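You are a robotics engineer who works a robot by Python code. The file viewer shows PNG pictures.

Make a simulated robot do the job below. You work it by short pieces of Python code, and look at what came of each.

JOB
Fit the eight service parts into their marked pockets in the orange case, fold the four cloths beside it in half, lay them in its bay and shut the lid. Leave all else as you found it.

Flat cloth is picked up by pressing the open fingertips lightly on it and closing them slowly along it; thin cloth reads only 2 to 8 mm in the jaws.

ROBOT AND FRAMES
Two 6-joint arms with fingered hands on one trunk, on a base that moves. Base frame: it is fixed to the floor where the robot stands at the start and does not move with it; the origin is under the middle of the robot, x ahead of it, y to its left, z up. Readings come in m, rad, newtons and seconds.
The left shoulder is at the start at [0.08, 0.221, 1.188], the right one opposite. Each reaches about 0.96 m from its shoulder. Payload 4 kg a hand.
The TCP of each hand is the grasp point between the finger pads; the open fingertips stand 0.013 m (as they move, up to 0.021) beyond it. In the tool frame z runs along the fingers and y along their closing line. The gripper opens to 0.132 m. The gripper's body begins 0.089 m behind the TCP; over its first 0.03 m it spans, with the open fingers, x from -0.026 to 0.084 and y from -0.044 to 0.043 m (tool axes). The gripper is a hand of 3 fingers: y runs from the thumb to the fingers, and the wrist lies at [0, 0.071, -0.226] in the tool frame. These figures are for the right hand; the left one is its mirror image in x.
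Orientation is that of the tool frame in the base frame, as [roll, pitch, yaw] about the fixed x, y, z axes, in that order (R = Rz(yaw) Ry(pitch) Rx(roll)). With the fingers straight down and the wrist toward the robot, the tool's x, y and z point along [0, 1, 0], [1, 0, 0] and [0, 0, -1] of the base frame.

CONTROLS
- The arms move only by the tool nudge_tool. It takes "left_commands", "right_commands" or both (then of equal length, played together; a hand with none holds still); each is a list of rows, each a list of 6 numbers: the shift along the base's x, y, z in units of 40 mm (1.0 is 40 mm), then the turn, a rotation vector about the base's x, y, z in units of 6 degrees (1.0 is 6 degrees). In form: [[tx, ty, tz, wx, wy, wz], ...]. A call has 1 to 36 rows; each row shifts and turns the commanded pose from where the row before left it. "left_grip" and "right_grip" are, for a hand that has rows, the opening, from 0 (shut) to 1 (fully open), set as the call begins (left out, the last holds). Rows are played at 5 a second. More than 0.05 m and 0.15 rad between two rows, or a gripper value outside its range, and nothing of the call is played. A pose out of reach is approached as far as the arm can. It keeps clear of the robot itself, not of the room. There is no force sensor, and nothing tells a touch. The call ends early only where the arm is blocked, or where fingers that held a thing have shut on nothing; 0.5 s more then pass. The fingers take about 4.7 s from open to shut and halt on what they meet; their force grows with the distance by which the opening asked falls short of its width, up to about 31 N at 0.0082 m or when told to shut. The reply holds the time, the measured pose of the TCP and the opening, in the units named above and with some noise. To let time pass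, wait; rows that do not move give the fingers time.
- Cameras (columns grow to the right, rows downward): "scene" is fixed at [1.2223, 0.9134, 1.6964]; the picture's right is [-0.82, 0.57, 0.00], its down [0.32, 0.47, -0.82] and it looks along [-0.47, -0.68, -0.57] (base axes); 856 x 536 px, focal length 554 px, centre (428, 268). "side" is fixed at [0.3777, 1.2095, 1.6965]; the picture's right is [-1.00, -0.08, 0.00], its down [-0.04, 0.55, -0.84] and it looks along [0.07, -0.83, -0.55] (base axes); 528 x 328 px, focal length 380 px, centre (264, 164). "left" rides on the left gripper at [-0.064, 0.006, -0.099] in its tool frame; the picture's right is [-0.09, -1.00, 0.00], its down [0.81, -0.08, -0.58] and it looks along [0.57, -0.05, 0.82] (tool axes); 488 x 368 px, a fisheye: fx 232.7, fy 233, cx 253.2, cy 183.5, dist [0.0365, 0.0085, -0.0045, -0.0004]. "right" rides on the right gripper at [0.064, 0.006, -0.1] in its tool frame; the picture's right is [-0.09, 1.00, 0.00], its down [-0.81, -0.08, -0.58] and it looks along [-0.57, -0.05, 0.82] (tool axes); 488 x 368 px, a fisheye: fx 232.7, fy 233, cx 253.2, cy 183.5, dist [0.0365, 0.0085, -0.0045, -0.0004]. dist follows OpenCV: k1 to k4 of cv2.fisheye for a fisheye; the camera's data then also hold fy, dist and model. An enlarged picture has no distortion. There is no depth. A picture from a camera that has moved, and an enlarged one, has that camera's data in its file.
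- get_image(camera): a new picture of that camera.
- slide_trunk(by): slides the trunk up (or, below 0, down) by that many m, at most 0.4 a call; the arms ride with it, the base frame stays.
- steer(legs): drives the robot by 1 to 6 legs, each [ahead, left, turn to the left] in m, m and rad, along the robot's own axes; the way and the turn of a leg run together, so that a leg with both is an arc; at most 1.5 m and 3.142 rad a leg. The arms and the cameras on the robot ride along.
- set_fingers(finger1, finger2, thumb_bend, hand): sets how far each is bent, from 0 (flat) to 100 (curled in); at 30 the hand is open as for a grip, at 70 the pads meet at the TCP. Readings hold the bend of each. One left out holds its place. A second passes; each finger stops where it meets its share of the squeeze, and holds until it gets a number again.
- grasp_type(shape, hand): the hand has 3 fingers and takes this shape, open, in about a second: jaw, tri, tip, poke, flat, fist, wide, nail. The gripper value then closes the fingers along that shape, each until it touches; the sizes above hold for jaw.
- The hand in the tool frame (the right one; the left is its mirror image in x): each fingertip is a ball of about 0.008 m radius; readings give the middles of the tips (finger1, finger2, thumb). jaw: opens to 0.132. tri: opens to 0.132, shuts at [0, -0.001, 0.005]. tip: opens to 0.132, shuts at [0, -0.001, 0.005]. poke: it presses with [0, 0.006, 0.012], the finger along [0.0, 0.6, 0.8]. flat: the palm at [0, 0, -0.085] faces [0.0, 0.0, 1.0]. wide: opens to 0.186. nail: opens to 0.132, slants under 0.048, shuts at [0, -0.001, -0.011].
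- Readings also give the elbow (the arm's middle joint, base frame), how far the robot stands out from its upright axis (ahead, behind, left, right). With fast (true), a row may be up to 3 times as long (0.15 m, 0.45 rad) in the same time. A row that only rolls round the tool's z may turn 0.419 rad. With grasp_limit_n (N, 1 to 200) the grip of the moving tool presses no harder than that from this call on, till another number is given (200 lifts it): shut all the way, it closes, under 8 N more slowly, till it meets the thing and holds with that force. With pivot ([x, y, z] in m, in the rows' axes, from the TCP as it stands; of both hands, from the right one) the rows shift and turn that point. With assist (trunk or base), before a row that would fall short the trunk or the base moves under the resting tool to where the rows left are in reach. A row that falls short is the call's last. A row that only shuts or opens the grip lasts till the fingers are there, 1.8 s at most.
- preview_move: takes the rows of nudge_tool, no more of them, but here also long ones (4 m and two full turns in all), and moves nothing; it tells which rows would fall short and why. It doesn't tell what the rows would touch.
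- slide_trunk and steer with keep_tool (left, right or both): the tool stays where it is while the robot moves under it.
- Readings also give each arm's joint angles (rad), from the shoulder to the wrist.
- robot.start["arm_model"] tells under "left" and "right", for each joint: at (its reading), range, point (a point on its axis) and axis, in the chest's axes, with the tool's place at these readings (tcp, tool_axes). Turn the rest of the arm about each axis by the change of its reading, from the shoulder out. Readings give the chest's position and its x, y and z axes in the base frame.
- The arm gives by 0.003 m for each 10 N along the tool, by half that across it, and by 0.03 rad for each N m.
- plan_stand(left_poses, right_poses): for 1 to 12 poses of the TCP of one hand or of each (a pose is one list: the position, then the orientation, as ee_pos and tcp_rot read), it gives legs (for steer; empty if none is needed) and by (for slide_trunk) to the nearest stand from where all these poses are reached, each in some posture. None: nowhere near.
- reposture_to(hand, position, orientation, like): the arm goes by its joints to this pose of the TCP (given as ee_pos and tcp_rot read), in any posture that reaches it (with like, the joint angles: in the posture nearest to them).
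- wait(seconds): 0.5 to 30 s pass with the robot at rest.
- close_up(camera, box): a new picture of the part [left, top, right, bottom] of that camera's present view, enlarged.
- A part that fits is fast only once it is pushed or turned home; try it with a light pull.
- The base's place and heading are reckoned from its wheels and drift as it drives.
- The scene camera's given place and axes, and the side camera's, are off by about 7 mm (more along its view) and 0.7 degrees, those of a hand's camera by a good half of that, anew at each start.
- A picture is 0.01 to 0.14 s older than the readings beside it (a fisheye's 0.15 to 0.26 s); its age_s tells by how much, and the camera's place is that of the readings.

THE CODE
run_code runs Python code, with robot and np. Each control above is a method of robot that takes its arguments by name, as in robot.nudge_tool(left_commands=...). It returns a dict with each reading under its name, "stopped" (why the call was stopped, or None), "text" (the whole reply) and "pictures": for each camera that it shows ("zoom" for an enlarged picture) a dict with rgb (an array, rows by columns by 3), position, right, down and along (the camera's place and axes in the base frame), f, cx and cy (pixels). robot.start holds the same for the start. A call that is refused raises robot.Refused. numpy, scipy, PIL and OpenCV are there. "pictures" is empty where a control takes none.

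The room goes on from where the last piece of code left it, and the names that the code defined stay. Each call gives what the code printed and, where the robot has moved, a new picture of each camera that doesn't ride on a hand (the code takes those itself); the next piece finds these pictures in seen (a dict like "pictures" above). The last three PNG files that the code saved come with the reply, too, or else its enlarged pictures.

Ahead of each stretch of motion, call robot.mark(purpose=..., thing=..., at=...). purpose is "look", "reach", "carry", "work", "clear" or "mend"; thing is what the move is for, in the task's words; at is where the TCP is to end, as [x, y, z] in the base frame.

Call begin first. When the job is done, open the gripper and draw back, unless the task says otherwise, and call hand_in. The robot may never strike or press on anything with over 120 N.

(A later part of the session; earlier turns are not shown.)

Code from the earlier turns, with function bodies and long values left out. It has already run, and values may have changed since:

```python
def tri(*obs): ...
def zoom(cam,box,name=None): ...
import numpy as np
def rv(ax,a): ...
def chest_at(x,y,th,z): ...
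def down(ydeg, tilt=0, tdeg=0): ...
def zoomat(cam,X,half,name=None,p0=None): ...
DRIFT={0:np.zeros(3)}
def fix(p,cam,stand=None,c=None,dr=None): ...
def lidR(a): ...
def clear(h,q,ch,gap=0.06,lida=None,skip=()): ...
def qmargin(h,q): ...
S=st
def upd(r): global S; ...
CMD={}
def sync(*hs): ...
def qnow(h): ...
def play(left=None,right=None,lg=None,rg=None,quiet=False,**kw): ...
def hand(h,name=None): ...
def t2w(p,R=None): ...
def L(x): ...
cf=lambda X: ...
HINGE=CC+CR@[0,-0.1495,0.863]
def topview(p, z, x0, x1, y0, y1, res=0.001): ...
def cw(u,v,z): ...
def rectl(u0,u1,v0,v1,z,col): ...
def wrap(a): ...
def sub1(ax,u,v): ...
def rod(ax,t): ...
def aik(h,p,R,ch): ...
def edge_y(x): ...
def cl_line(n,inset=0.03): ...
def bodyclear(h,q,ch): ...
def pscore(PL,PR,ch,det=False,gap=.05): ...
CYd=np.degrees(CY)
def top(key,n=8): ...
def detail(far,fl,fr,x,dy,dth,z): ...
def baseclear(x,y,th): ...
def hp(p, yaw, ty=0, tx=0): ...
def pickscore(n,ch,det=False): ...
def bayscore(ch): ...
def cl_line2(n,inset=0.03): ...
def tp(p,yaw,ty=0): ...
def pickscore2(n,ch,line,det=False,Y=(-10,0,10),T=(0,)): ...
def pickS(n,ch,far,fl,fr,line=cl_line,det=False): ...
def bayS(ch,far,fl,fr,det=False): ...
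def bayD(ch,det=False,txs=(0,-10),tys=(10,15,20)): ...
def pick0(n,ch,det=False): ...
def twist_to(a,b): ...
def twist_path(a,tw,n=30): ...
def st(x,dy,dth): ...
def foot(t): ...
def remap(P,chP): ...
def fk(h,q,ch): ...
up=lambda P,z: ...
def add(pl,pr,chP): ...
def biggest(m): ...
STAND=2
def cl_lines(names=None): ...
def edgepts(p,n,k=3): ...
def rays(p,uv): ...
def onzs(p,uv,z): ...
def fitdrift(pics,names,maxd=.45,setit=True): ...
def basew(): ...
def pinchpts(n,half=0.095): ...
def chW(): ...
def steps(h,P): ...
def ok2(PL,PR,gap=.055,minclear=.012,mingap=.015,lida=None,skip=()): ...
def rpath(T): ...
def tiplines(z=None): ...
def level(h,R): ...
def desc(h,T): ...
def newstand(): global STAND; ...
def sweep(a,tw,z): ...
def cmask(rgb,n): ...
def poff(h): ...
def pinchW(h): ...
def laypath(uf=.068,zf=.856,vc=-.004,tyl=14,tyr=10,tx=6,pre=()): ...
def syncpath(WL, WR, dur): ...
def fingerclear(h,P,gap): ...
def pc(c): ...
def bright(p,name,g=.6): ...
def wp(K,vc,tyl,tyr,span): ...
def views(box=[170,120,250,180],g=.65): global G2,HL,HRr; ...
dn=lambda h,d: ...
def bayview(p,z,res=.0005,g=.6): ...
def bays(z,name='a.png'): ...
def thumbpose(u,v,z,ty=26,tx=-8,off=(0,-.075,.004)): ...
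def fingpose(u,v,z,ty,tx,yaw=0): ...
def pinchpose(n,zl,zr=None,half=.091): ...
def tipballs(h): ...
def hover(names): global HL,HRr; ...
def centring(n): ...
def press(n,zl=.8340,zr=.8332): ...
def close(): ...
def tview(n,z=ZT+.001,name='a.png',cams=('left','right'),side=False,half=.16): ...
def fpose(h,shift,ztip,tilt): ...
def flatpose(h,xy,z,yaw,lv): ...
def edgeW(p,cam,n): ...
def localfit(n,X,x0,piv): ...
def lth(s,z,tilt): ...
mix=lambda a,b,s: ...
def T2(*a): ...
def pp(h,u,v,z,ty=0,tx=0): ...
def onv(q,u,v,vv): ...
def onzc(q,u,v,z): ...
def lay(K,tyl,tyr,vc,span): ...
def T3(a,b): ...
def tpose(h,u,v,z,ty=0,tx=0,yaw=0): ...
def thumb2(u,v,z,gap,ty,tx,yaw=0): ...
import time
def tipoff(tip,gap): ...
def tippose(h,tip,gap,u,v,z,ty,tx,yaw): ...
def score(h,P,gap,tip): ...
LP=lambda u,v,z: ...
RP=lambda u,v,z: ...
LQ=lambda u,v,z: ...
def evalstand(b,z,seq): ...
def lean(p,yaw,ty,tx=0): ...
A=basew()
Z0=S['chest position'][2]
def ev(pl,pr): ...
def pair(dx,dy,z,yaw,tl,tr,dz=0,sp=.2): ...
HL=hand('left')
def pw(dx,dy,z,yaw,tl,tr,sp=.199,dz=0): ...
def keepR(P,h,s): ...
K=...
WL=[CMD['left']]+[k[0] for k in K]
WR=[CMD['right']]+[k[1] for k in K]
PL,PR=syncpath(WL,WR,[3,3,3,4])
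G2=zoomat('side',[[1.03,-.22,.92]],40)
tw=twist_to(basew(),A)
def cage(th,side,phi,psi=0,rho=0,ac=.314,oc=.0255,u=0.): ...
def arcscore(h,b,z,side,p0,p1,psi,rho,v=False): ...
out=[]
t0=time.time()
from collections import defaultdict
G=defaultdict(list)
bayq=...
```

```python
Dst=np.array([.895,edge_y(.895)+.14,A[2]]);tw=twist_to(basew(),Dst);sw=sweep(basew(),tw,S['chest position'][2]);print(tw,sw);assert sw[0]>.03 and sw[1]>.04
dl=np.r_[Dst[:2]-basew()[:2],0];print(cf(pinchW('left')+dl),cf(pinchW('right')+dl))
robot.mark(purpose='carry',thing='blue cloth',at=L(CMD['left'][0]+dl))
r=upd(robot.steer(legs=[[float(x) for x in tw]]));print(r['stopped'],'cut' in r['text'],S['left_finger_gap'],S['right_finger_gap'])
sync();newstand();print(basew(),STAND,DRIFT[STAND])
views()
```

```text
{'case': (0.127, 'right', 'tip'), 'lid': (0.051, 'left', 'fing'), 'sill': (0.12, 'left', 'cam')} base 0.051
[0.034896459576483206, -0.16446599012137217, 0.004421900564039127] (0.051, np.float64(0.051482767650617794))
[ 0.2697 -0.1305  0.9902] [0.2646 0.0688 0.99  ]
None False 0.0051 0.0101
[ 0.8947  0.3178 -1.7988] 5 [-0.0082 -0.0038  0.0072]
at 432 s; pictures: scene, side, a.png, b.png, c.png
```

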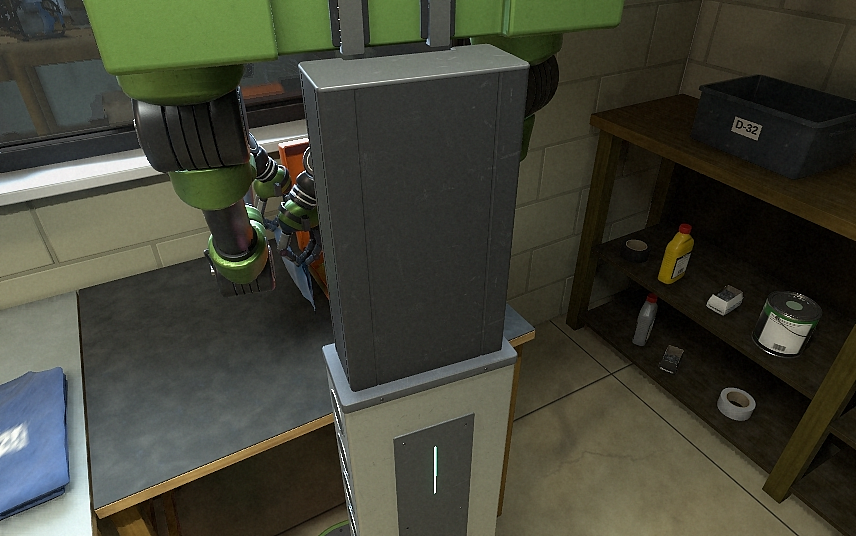

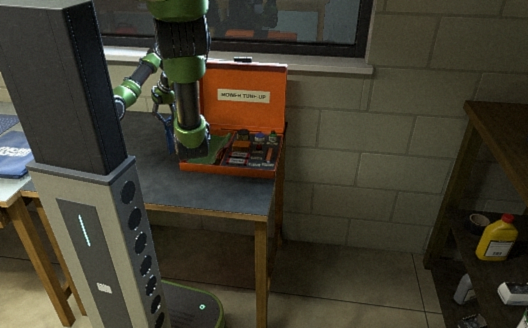

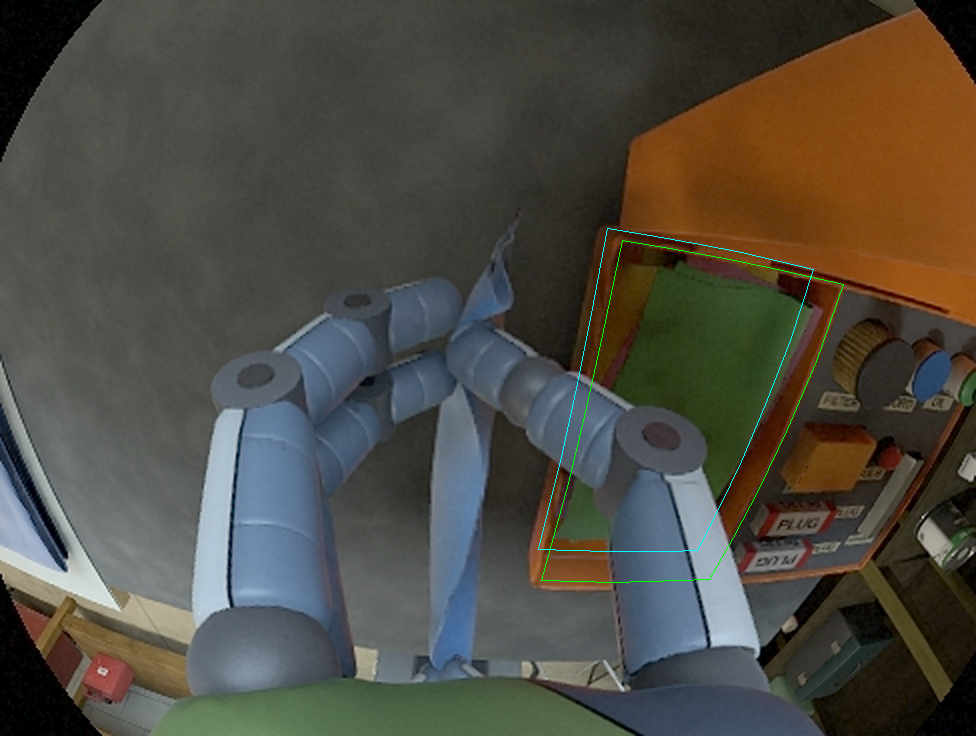

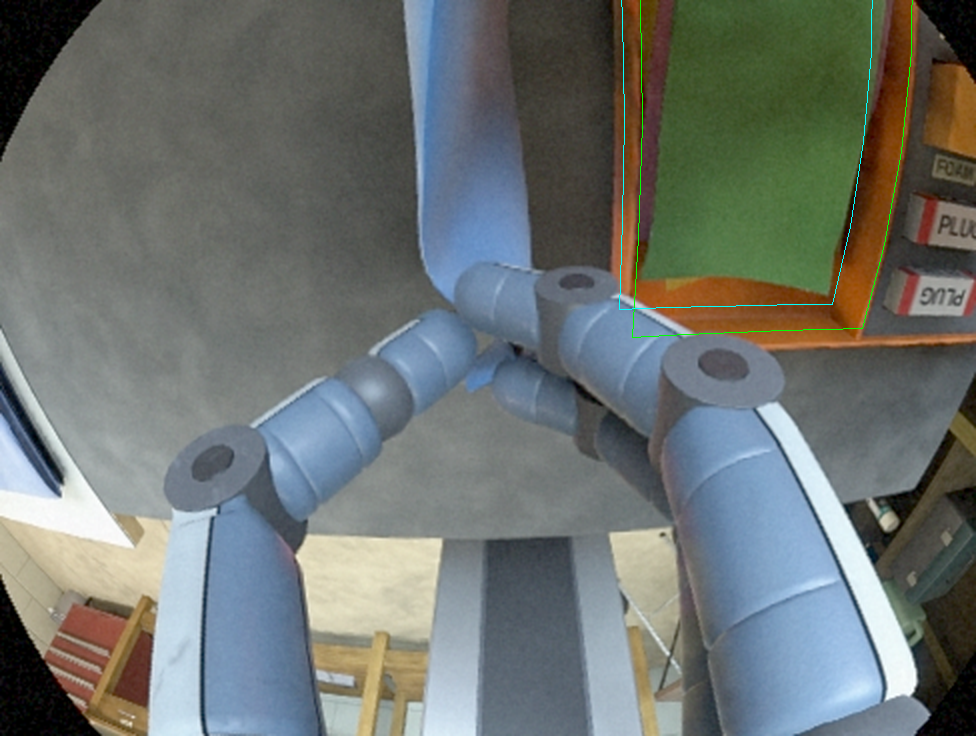

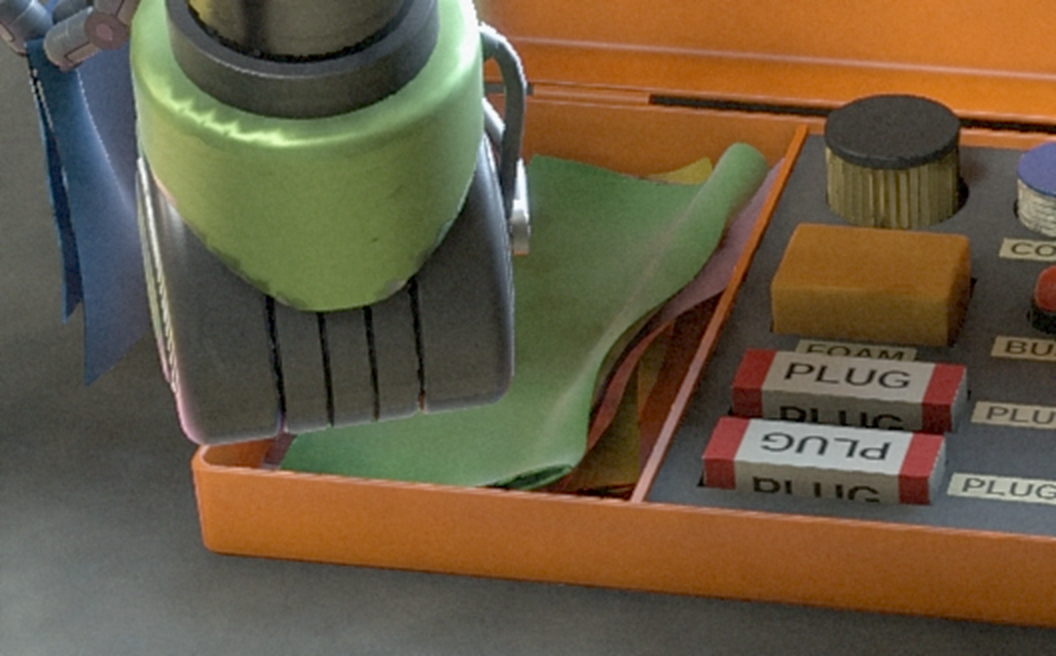

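```python
import inspect
views([140,80,260,180])
for h in('left','right'):print(h,cf(pinchW(h)),S[h+'_finger_gap'],qnow(h))
```

```text
left [ 0.2694 -0.1288  0.9911] 0.0051 [-0.108  0.375  0.     1.6    0.632 -1.607  1.946]
right [0.2645 0.0697 0.9906] 0.0101 [-0.569  0.147  0.     1.923  0.618 -1.686  2.143]
at 434 s; pictures: a.png, b.png, c.png
```

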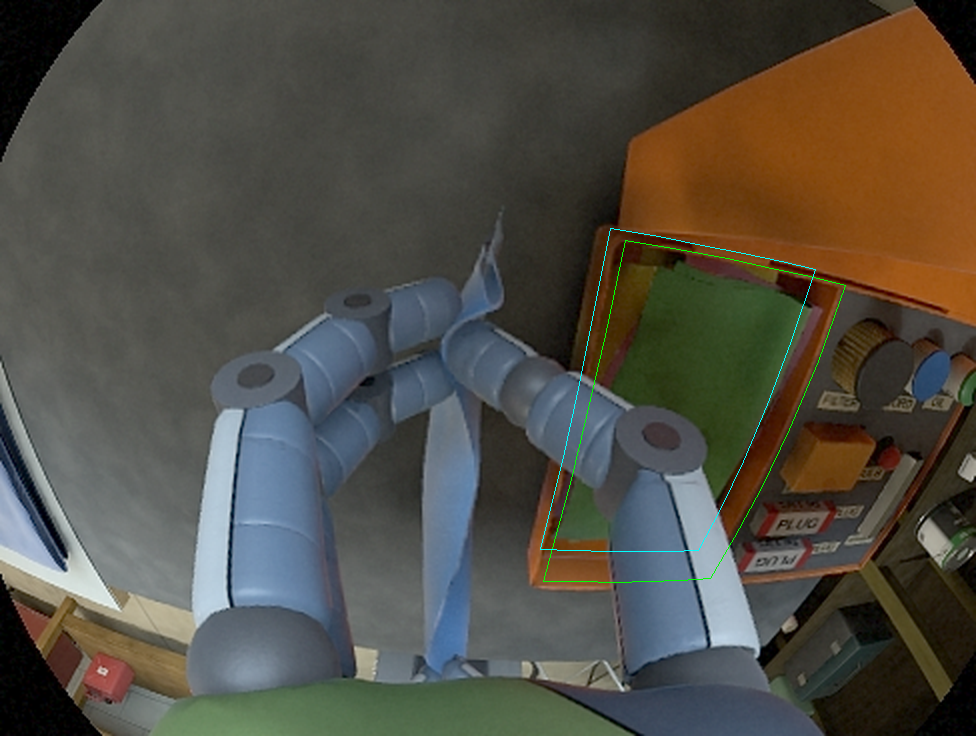

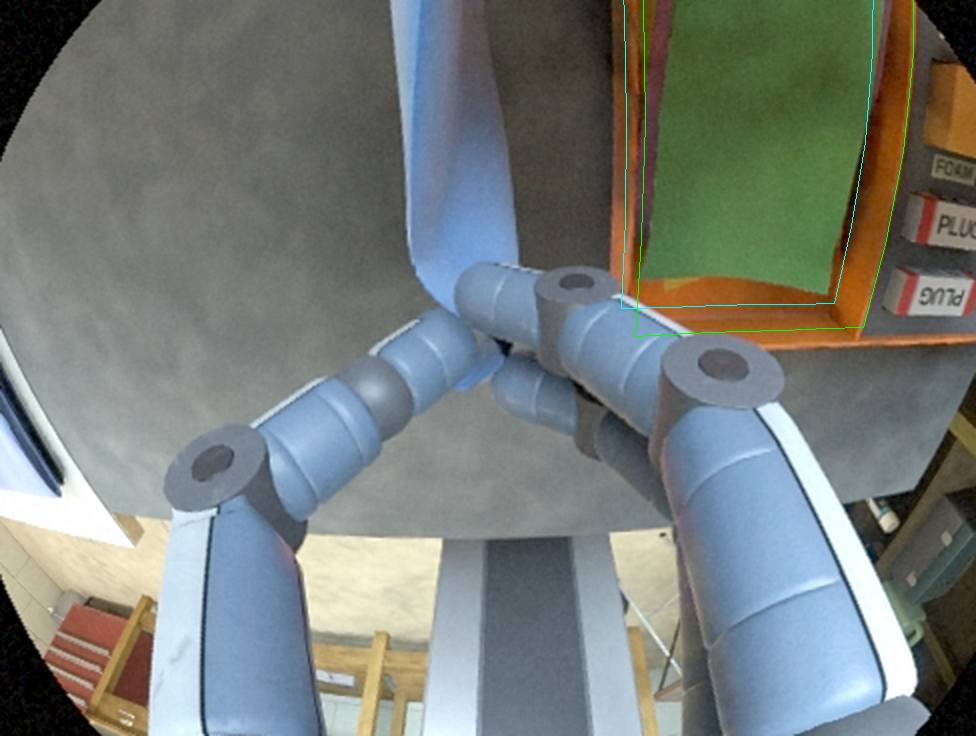

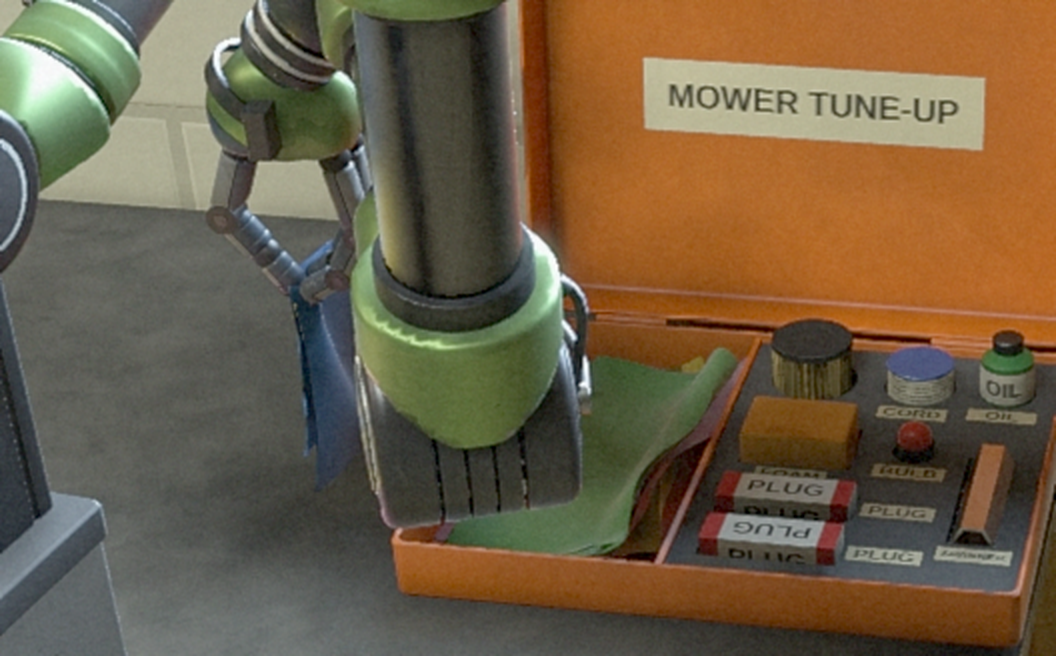

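```python
span=0.1985;vc=0.005
K=[(.245,1.002,0,.002,0),(.2,.995,0,0,0),(.181,.975,0,0,0)]
WL,WR=lay(K,12,4,vc,span)
PL,PR=syncpath(WL,WR,[3,3,3])
ok2(PL,PR,gap=.008)
print(fingerclear('left',PL,.008),fingerclear('right',PR,.008))
for a,b in zip(PL,PR):
    A=t2w(*a);B=t2w(*b);pa=A[0]+A[1]@poff('left');pb=B[0]+B[1]@poff('right');print(np.round(cf(pa),3),np.round(cf(pb),3),round(np.linalg.norm(pa-pb),4))
K2=K+[(.17,.955,0,0,0),(.178,.938,0,0,0),(.16,.925,0,0,0),(.125,.9,2,0,0),(.097,.875,4,0,0)]
WL2,WR2=lay(K2,12,4,vc,span);PL2,PR2=syncpath(WL2,WR2,[3,3,3,2,2,2,2,2]);ok2(PL2,PR2,gap=.008);print(fingerclear('left',PL2,.03),fingerclear('right',PR2,.03))
```

```text
left 9 rows; ik err 0.0000; max dq 0.07; margin 0.41 j6 @1 {'lid': (0.034, 'cam', 8)} end q [-0.31  0.33  0.    1.61  0.54 -1.44  2.02]
right 9 rows; ik err 0.0001; max dq 0.07; margin 0.25 j6 @5 {} end q [-0.39 -0.03  0.    2.08  0.67 -1.74  2.01]
arm gap (0.027, 'fore', 'palm', 0) body 0.111 steps [0.019 0.025] [0.019 0.01 ]
(0.1014, 'outer', 8) (0.1042, 'outer', 8)
[ 0.266 -0.12   0.994] [0.261 0.078 0.994] 0.1986
[ 0.257 -0.104  0.999] [0.254 0.095 0.999] 0.1985
[ 0.247 -0.094  1.002] [0.245 0.104 1.002] 0.1985
[ 0.233 -0.094  1.001] [0.232 0.105 1.001] 0.1985
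[ 0.214 -0.094  0.998] [0.214 0.105 0.998] 0.1985
[ 0.2   -0.094  0.995] [0.2   0.104 0.995] 0.1985
[ 0.191 -0.094  0.988] [0.191 0.104 0.988] 0.1985
[ 0.184 -0.094  0.979] [0.184 0.104 0.979] 0.1985
[ 0.181 -0.094  0.975] [0.181 0.104 0.975] 0.1985
left 19 rows; ik err 0.0001; max dq 0.08; margin 0.41 j6 @1 {'lid': (0.025, 'cam', 14)} end q [-0.42  0.4   0.    1.19  0.61 -1.06  1.9 ]
right 19 rows; ik err 0.0001; max dq 0.07; margin 0.25 j6 @5 {} end q [-0.2  -0.11  0.    1.88  0.63 -1.65  1.69]
arm gap (0.027, 'fore', 'palm', 0) body 0.096 steps [0.024 0.025] [0.024 0.017]
(0.0268, 'divider', 18) (0.0206, 'front', 18)
at 434 s; pictures: scene, side
```

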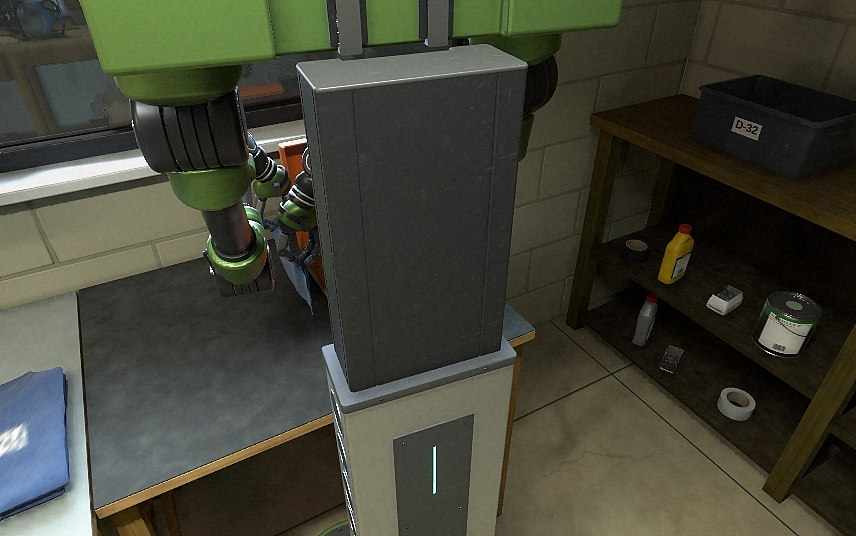

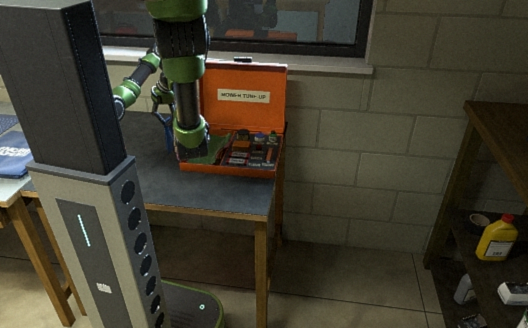

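```python
Z1=zoom('scene',[255,235,345,325]);bright(Z1,'a.png',.7)
Z2=zoom('side',[148,105,188,165]);bright(Z2,'b.png',.7)
print(Z1['rgb'].shape,Z2['rgb'].shape)
```

```text
(536, 856, 3) (328, 528, 3)
at 434 s; pictures: a.png, b.png
```

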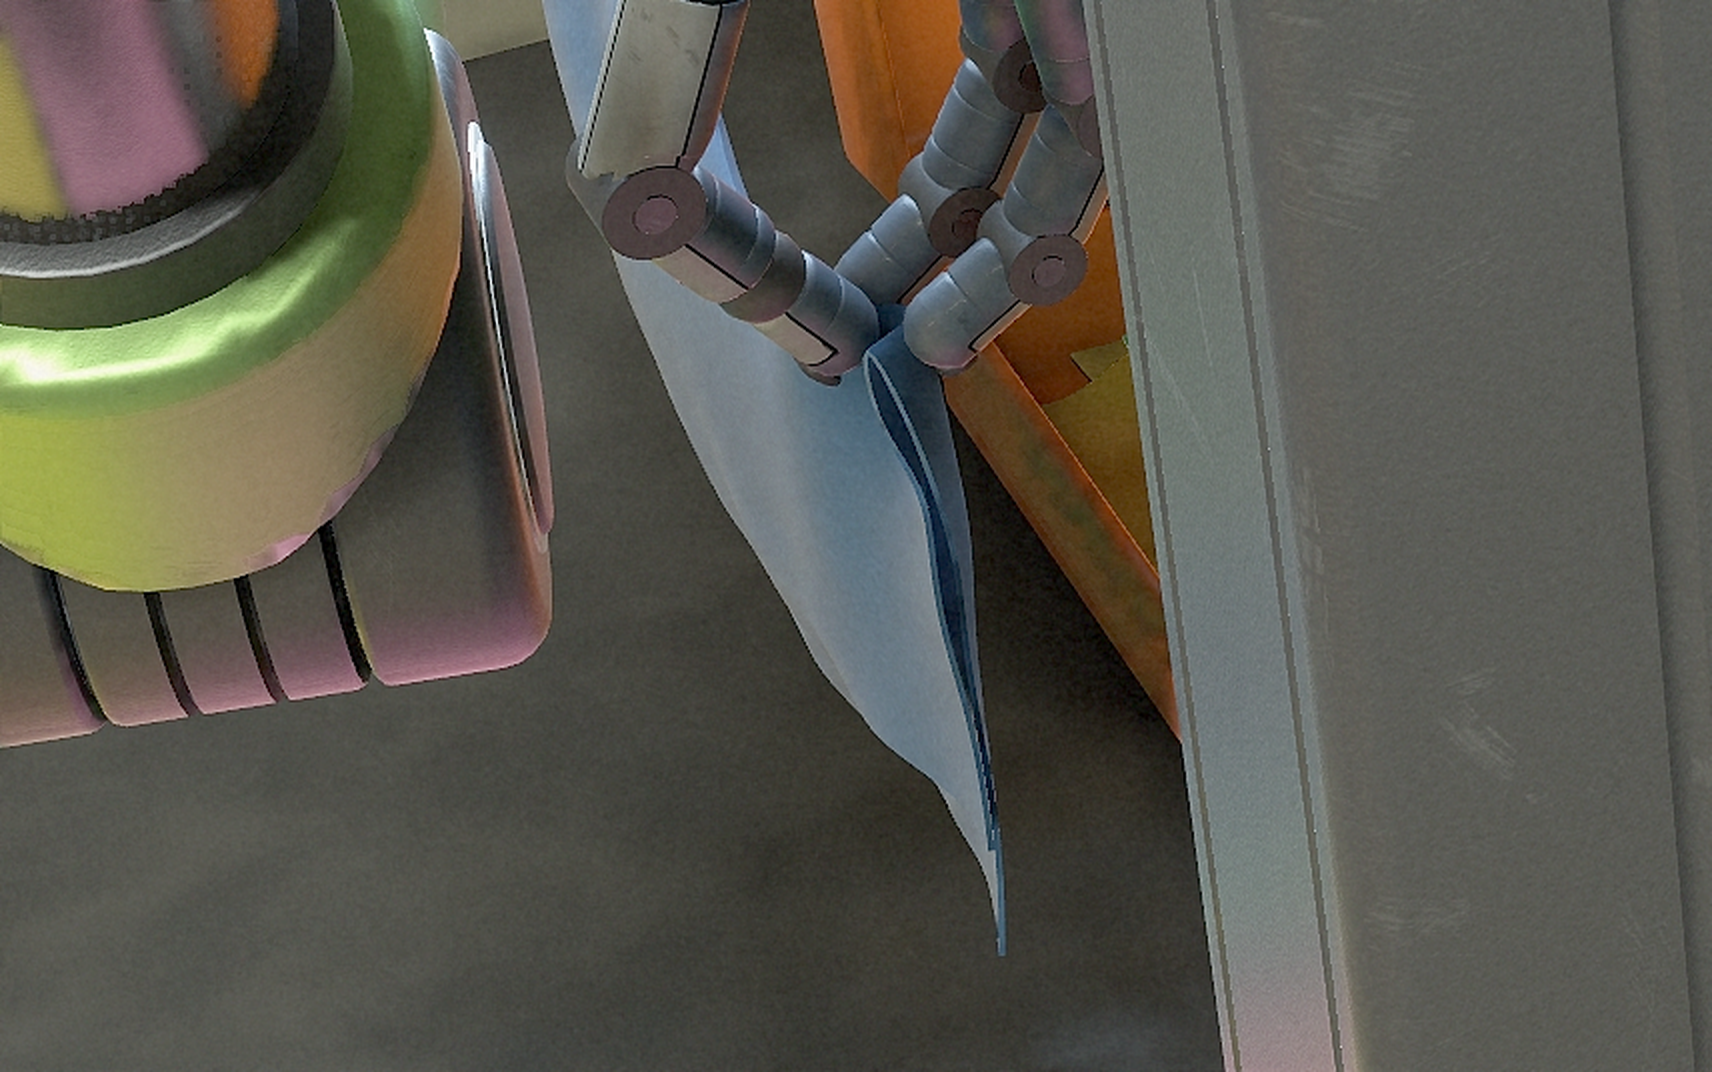

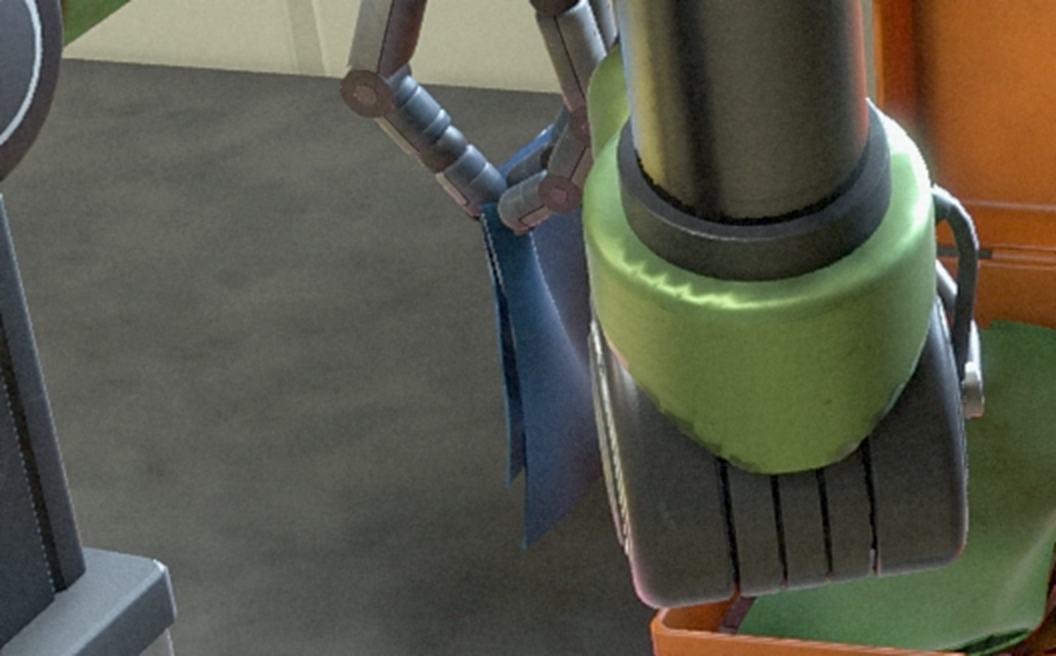

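```python
A=fix(Z1,'scene');B=fix(Z2,'side')
for n,a,b in[('lower',(1002,955),(525,548)),('upper',(992,850),(509,486)),('crease',(868,352),(483,212))]:
    X,e=tri((A,a[0]/2,a[1]/2),(B,b[0]/2,b[1]/2));print(n,np.round(cf(X),4),np.round(e,4))
```

```text
lower [0.2635 0.0925 0.8545] [0. 0.]
upper [0.2636 0.0975 0.8849] [0.0001 0.0001]
crease [0.2666 0.0747 0.9896] [0.001 0.001]
at 434 s; pictures: none, as the robot has not moved
```

```python
q=fix(HL,'left')
for z in(.85,.86,.87,.885,.9):print(z,onzc(q,251,104,z),onzc(q,243,122,z))
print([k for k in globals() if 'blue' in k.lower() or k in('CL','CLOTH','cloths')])
for k in globals().copy():
    if k in('CL','CLOTH','cloths'):print(k,globals()[k])
zz=zoom('left',[200,80,300,200]);bright(zz,'a.png',.7)
```

```text
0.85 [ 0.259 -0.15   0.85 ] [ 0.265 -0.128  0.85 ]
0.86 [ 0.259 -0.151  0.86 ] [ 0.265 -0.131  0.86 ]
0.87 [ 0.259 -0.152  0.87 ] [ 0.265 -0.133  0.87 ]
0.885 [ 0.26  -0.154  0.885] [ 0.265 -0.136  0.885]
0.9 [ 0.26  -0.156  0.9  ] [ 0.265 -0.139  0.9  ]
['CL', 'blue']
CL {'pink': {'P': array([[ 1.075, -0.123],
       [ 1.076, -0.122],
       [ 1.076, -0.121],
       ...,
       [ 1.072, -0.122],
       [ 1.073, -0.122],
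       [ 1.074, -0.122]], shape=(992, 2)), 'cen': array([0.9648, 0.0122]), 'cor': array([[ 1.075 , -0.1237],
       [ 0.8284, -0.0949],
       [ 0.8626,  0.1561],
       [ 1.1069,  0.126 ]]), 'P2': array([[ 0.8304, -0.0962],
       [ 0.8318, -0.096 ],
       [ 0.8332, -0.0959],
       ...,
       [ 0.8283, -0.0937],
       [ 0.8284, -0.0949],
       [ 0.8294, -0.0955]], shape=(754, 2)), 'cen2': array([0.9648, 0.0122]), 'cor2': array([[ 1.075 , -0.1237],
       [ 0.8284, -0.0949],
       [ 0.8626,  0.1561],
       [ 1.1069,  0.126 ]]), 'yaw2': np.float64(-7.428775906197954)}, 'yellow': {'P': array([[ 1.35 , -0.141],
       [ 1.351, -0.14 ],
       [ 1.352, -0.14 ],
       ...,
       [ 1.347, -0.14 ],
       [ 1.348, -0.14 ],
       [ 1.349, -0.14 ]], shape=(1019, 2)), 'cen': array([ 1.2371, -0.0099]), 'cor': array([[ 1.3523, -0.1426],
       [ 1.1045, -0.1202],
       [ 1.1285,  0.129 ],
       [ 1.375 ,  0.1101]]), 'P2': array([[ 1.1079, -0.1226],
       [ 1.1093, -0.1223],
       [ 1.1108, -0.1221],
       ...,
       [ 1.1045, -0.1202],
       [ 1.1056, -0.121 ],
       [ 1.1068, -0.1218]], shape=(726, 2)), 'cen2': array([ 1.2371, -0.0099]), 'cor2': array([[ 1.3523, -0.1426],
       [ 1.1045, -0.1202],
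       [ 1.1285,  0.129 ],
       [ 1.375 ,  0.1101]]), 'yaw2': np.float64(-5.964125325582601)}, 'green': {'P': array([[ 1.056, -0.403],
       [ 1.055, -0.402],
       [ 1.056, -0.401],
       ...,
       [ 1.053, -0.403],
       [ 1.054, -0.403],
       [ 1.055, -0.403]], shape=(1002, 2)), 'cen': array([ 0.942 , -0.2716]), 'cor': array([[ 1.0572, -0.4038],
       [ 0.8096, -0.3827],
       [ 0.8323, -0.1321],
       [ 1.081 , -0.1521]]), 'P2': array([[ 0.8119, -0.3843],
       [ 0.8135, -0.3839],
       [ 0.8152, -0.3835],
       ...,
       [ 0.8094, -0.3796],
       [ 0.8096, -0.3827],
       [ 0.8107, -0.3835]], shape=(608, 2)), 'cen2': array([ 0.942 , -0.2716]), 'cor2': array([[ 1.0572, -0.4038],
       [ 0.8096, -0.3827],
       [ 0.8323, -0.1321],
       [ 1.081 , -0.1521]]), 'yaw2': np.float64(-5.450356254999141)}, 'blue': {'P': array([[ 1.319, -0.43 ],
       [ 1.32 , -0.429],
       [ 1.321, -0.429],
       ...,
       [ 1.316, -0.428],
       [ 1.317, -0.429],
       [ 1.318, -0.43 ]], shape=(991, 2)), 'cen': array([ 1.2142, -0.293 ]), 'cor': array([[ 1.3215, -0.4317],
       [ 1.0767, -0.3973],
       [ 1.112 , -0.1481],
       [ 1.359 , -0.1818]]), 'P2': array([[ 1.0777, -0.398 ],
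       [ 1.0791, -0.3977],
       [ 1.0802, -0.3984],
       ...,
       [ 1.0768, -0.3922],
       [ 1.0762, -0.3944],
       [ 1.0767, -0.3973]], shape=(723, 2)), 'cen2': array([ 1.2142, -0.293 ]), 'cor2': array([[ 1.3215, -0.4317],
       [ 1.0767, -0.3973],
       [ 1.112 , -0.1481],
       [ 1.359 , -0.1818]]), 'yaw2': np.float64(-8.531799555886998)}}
at 434 s; pictures: a.png
```

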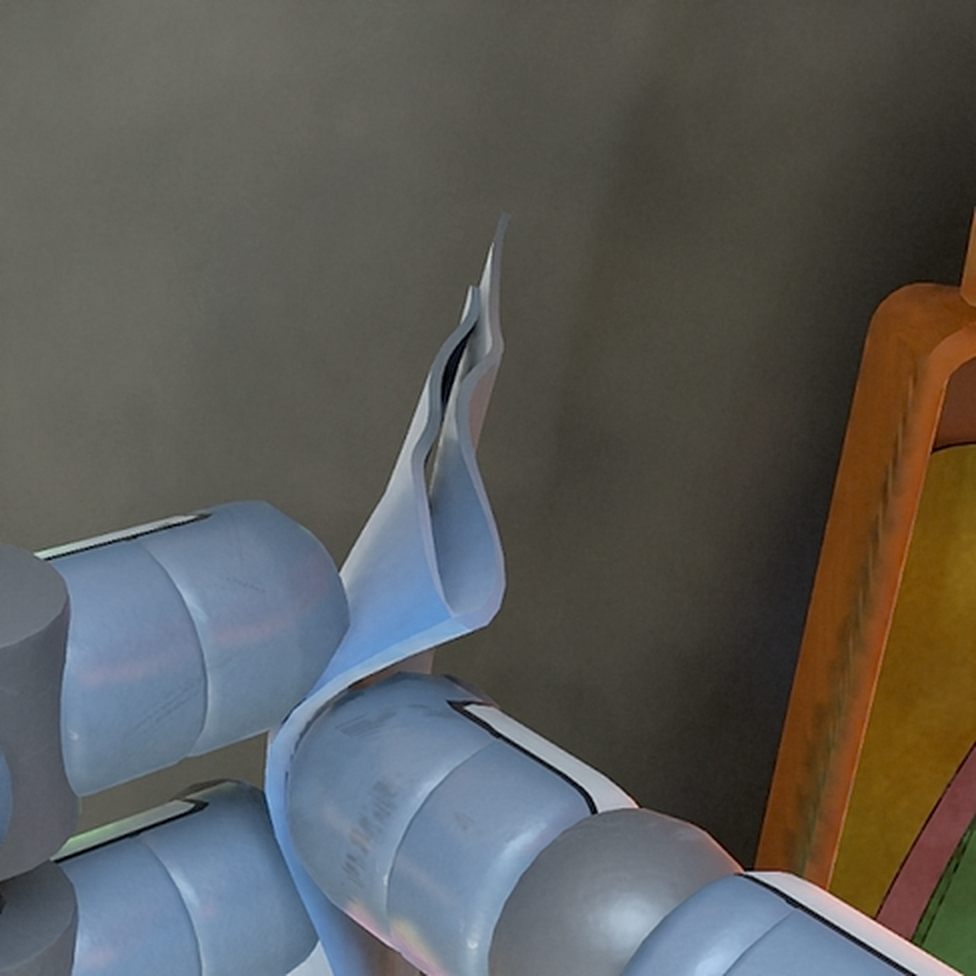

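```python
vc=0.002
K=[(.245,1.004,0,.002,0),(.203,1.0,0,0,0),(.183,.98,0,0,0),(.176,.962,0,0,0)]
WL,WR=lay(K,12,4,vc,span)
PL,PR=syncpath(WL,WR,[3,3,3,3])
ok2(PL,PR,gap=.008)
robot.mark(purpose='carry',thing='blue cloth',at=list(map(float,cw(.1,0,.875))))
play(PL,PR)
views()
```

```text
left 12 rows; ik err 0.0001; max dq 0.07; margin 0.40 j6 @1 {'lid': (0.029, 'cam', 11)} end q [-0.31  0.33  0.    1.56  0.54 -1.4   2.  ]
right 12 rows; ik err 0.0001; max dq 0.07; margin 0.24 j6 @6 {} end q [-0.38 -0.04  0.    2.05  0.67 -1.72  1.98]
arm gap (0.027, 'fore', 'palm', 0) body 0.110 steps [0.019 0.025] [0.018 0.01 ]
t 437.5 left [ 0.7717 -0.2741  0.9645] err mm [ 1.9 -0.3  0.1] deg [ 0.22  0.3  -0.04] gap 0.0051 q [-0.311  0.328  0.     1.574  0.543 -1.407  2.002] chest z 1.4536
t 437.5 right [ 0.7925 -0.0771  0.9644] err mm [ 2.3 -0.5  0.4] deg [-0.17  0.11 -0.11] gap 0.0101 q [-0.384 -0.042  0.     2.058  0.663 -1.714  1.983] chest z 1.4536
at 437 s; pictures: scene, side, a.png, b.png, c.png
```

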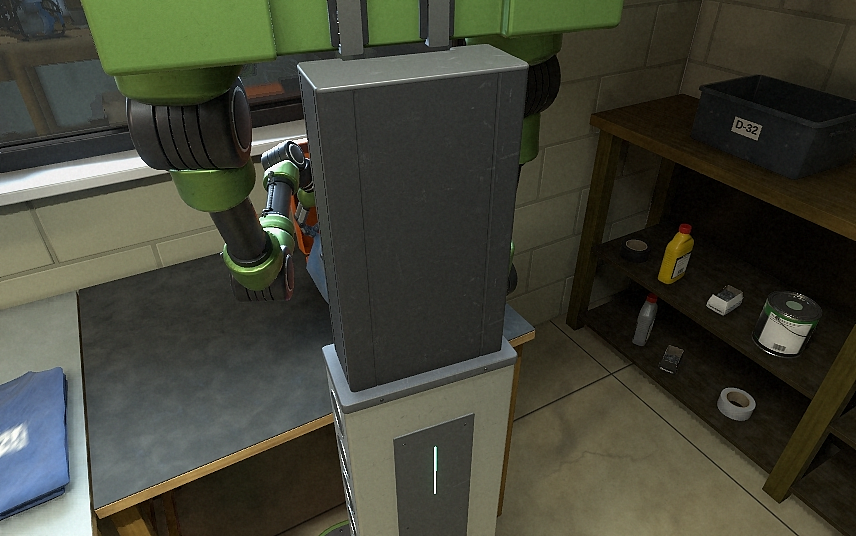

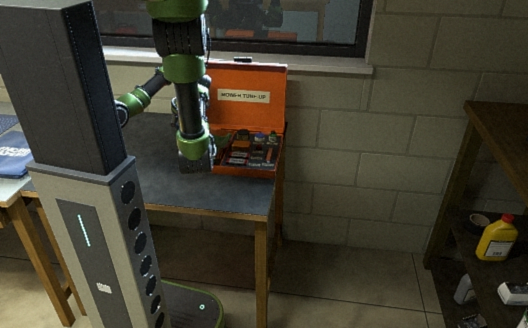

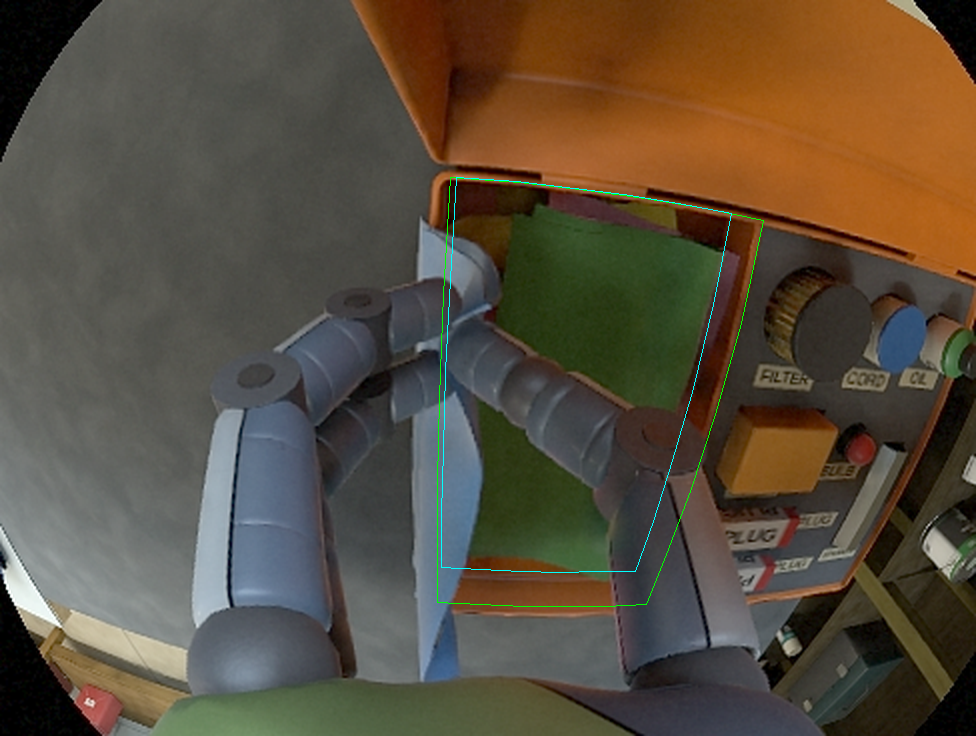

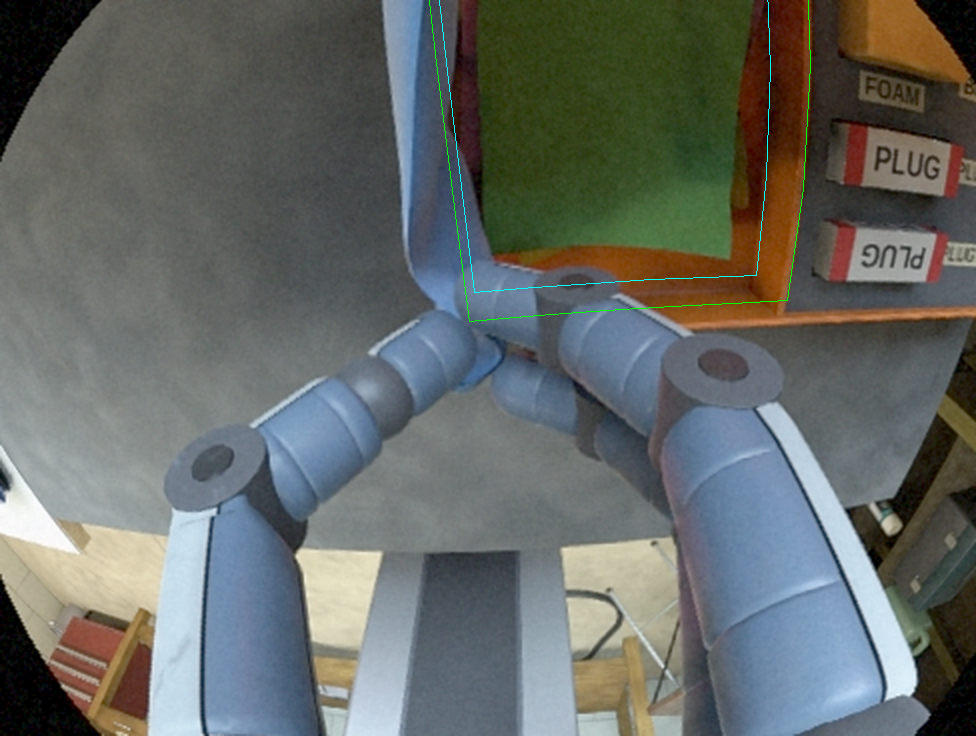

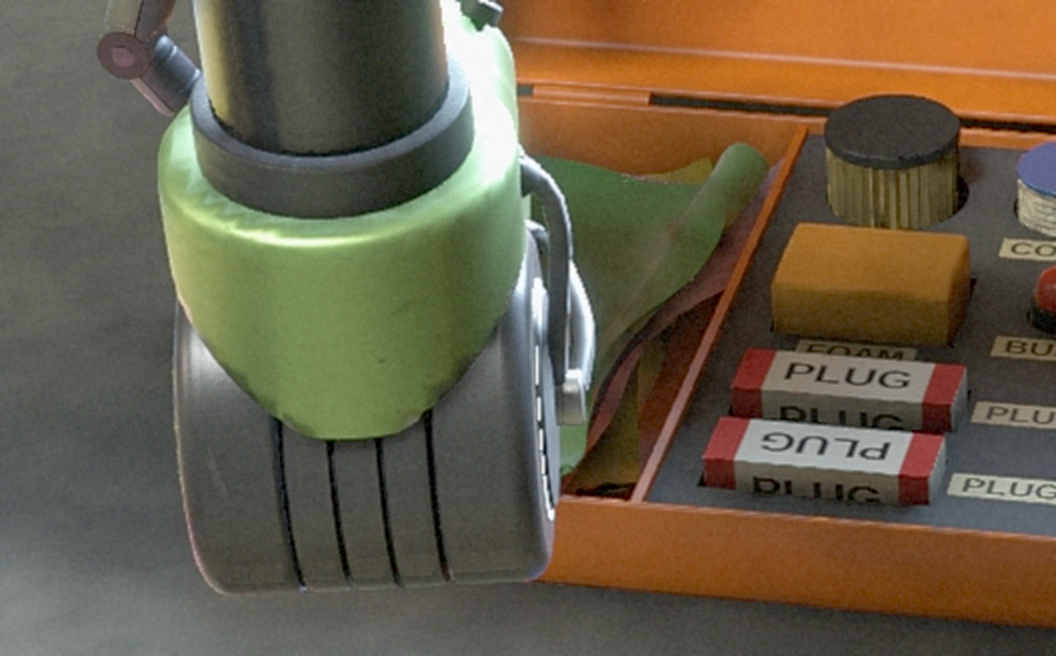

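```python
zz=zoom('left',[180,80,280,200]);bright(zz,'a.png',.7)
Z1=zoom('scene',[285,225,355,315]);bright(Z1,'b.png',.7)
z3=zoom('right',[170,0,300,200]);bright(z3,'c.png',.7)
```

```text
at 438 s; pictures: a.png, b.png, c.png
```

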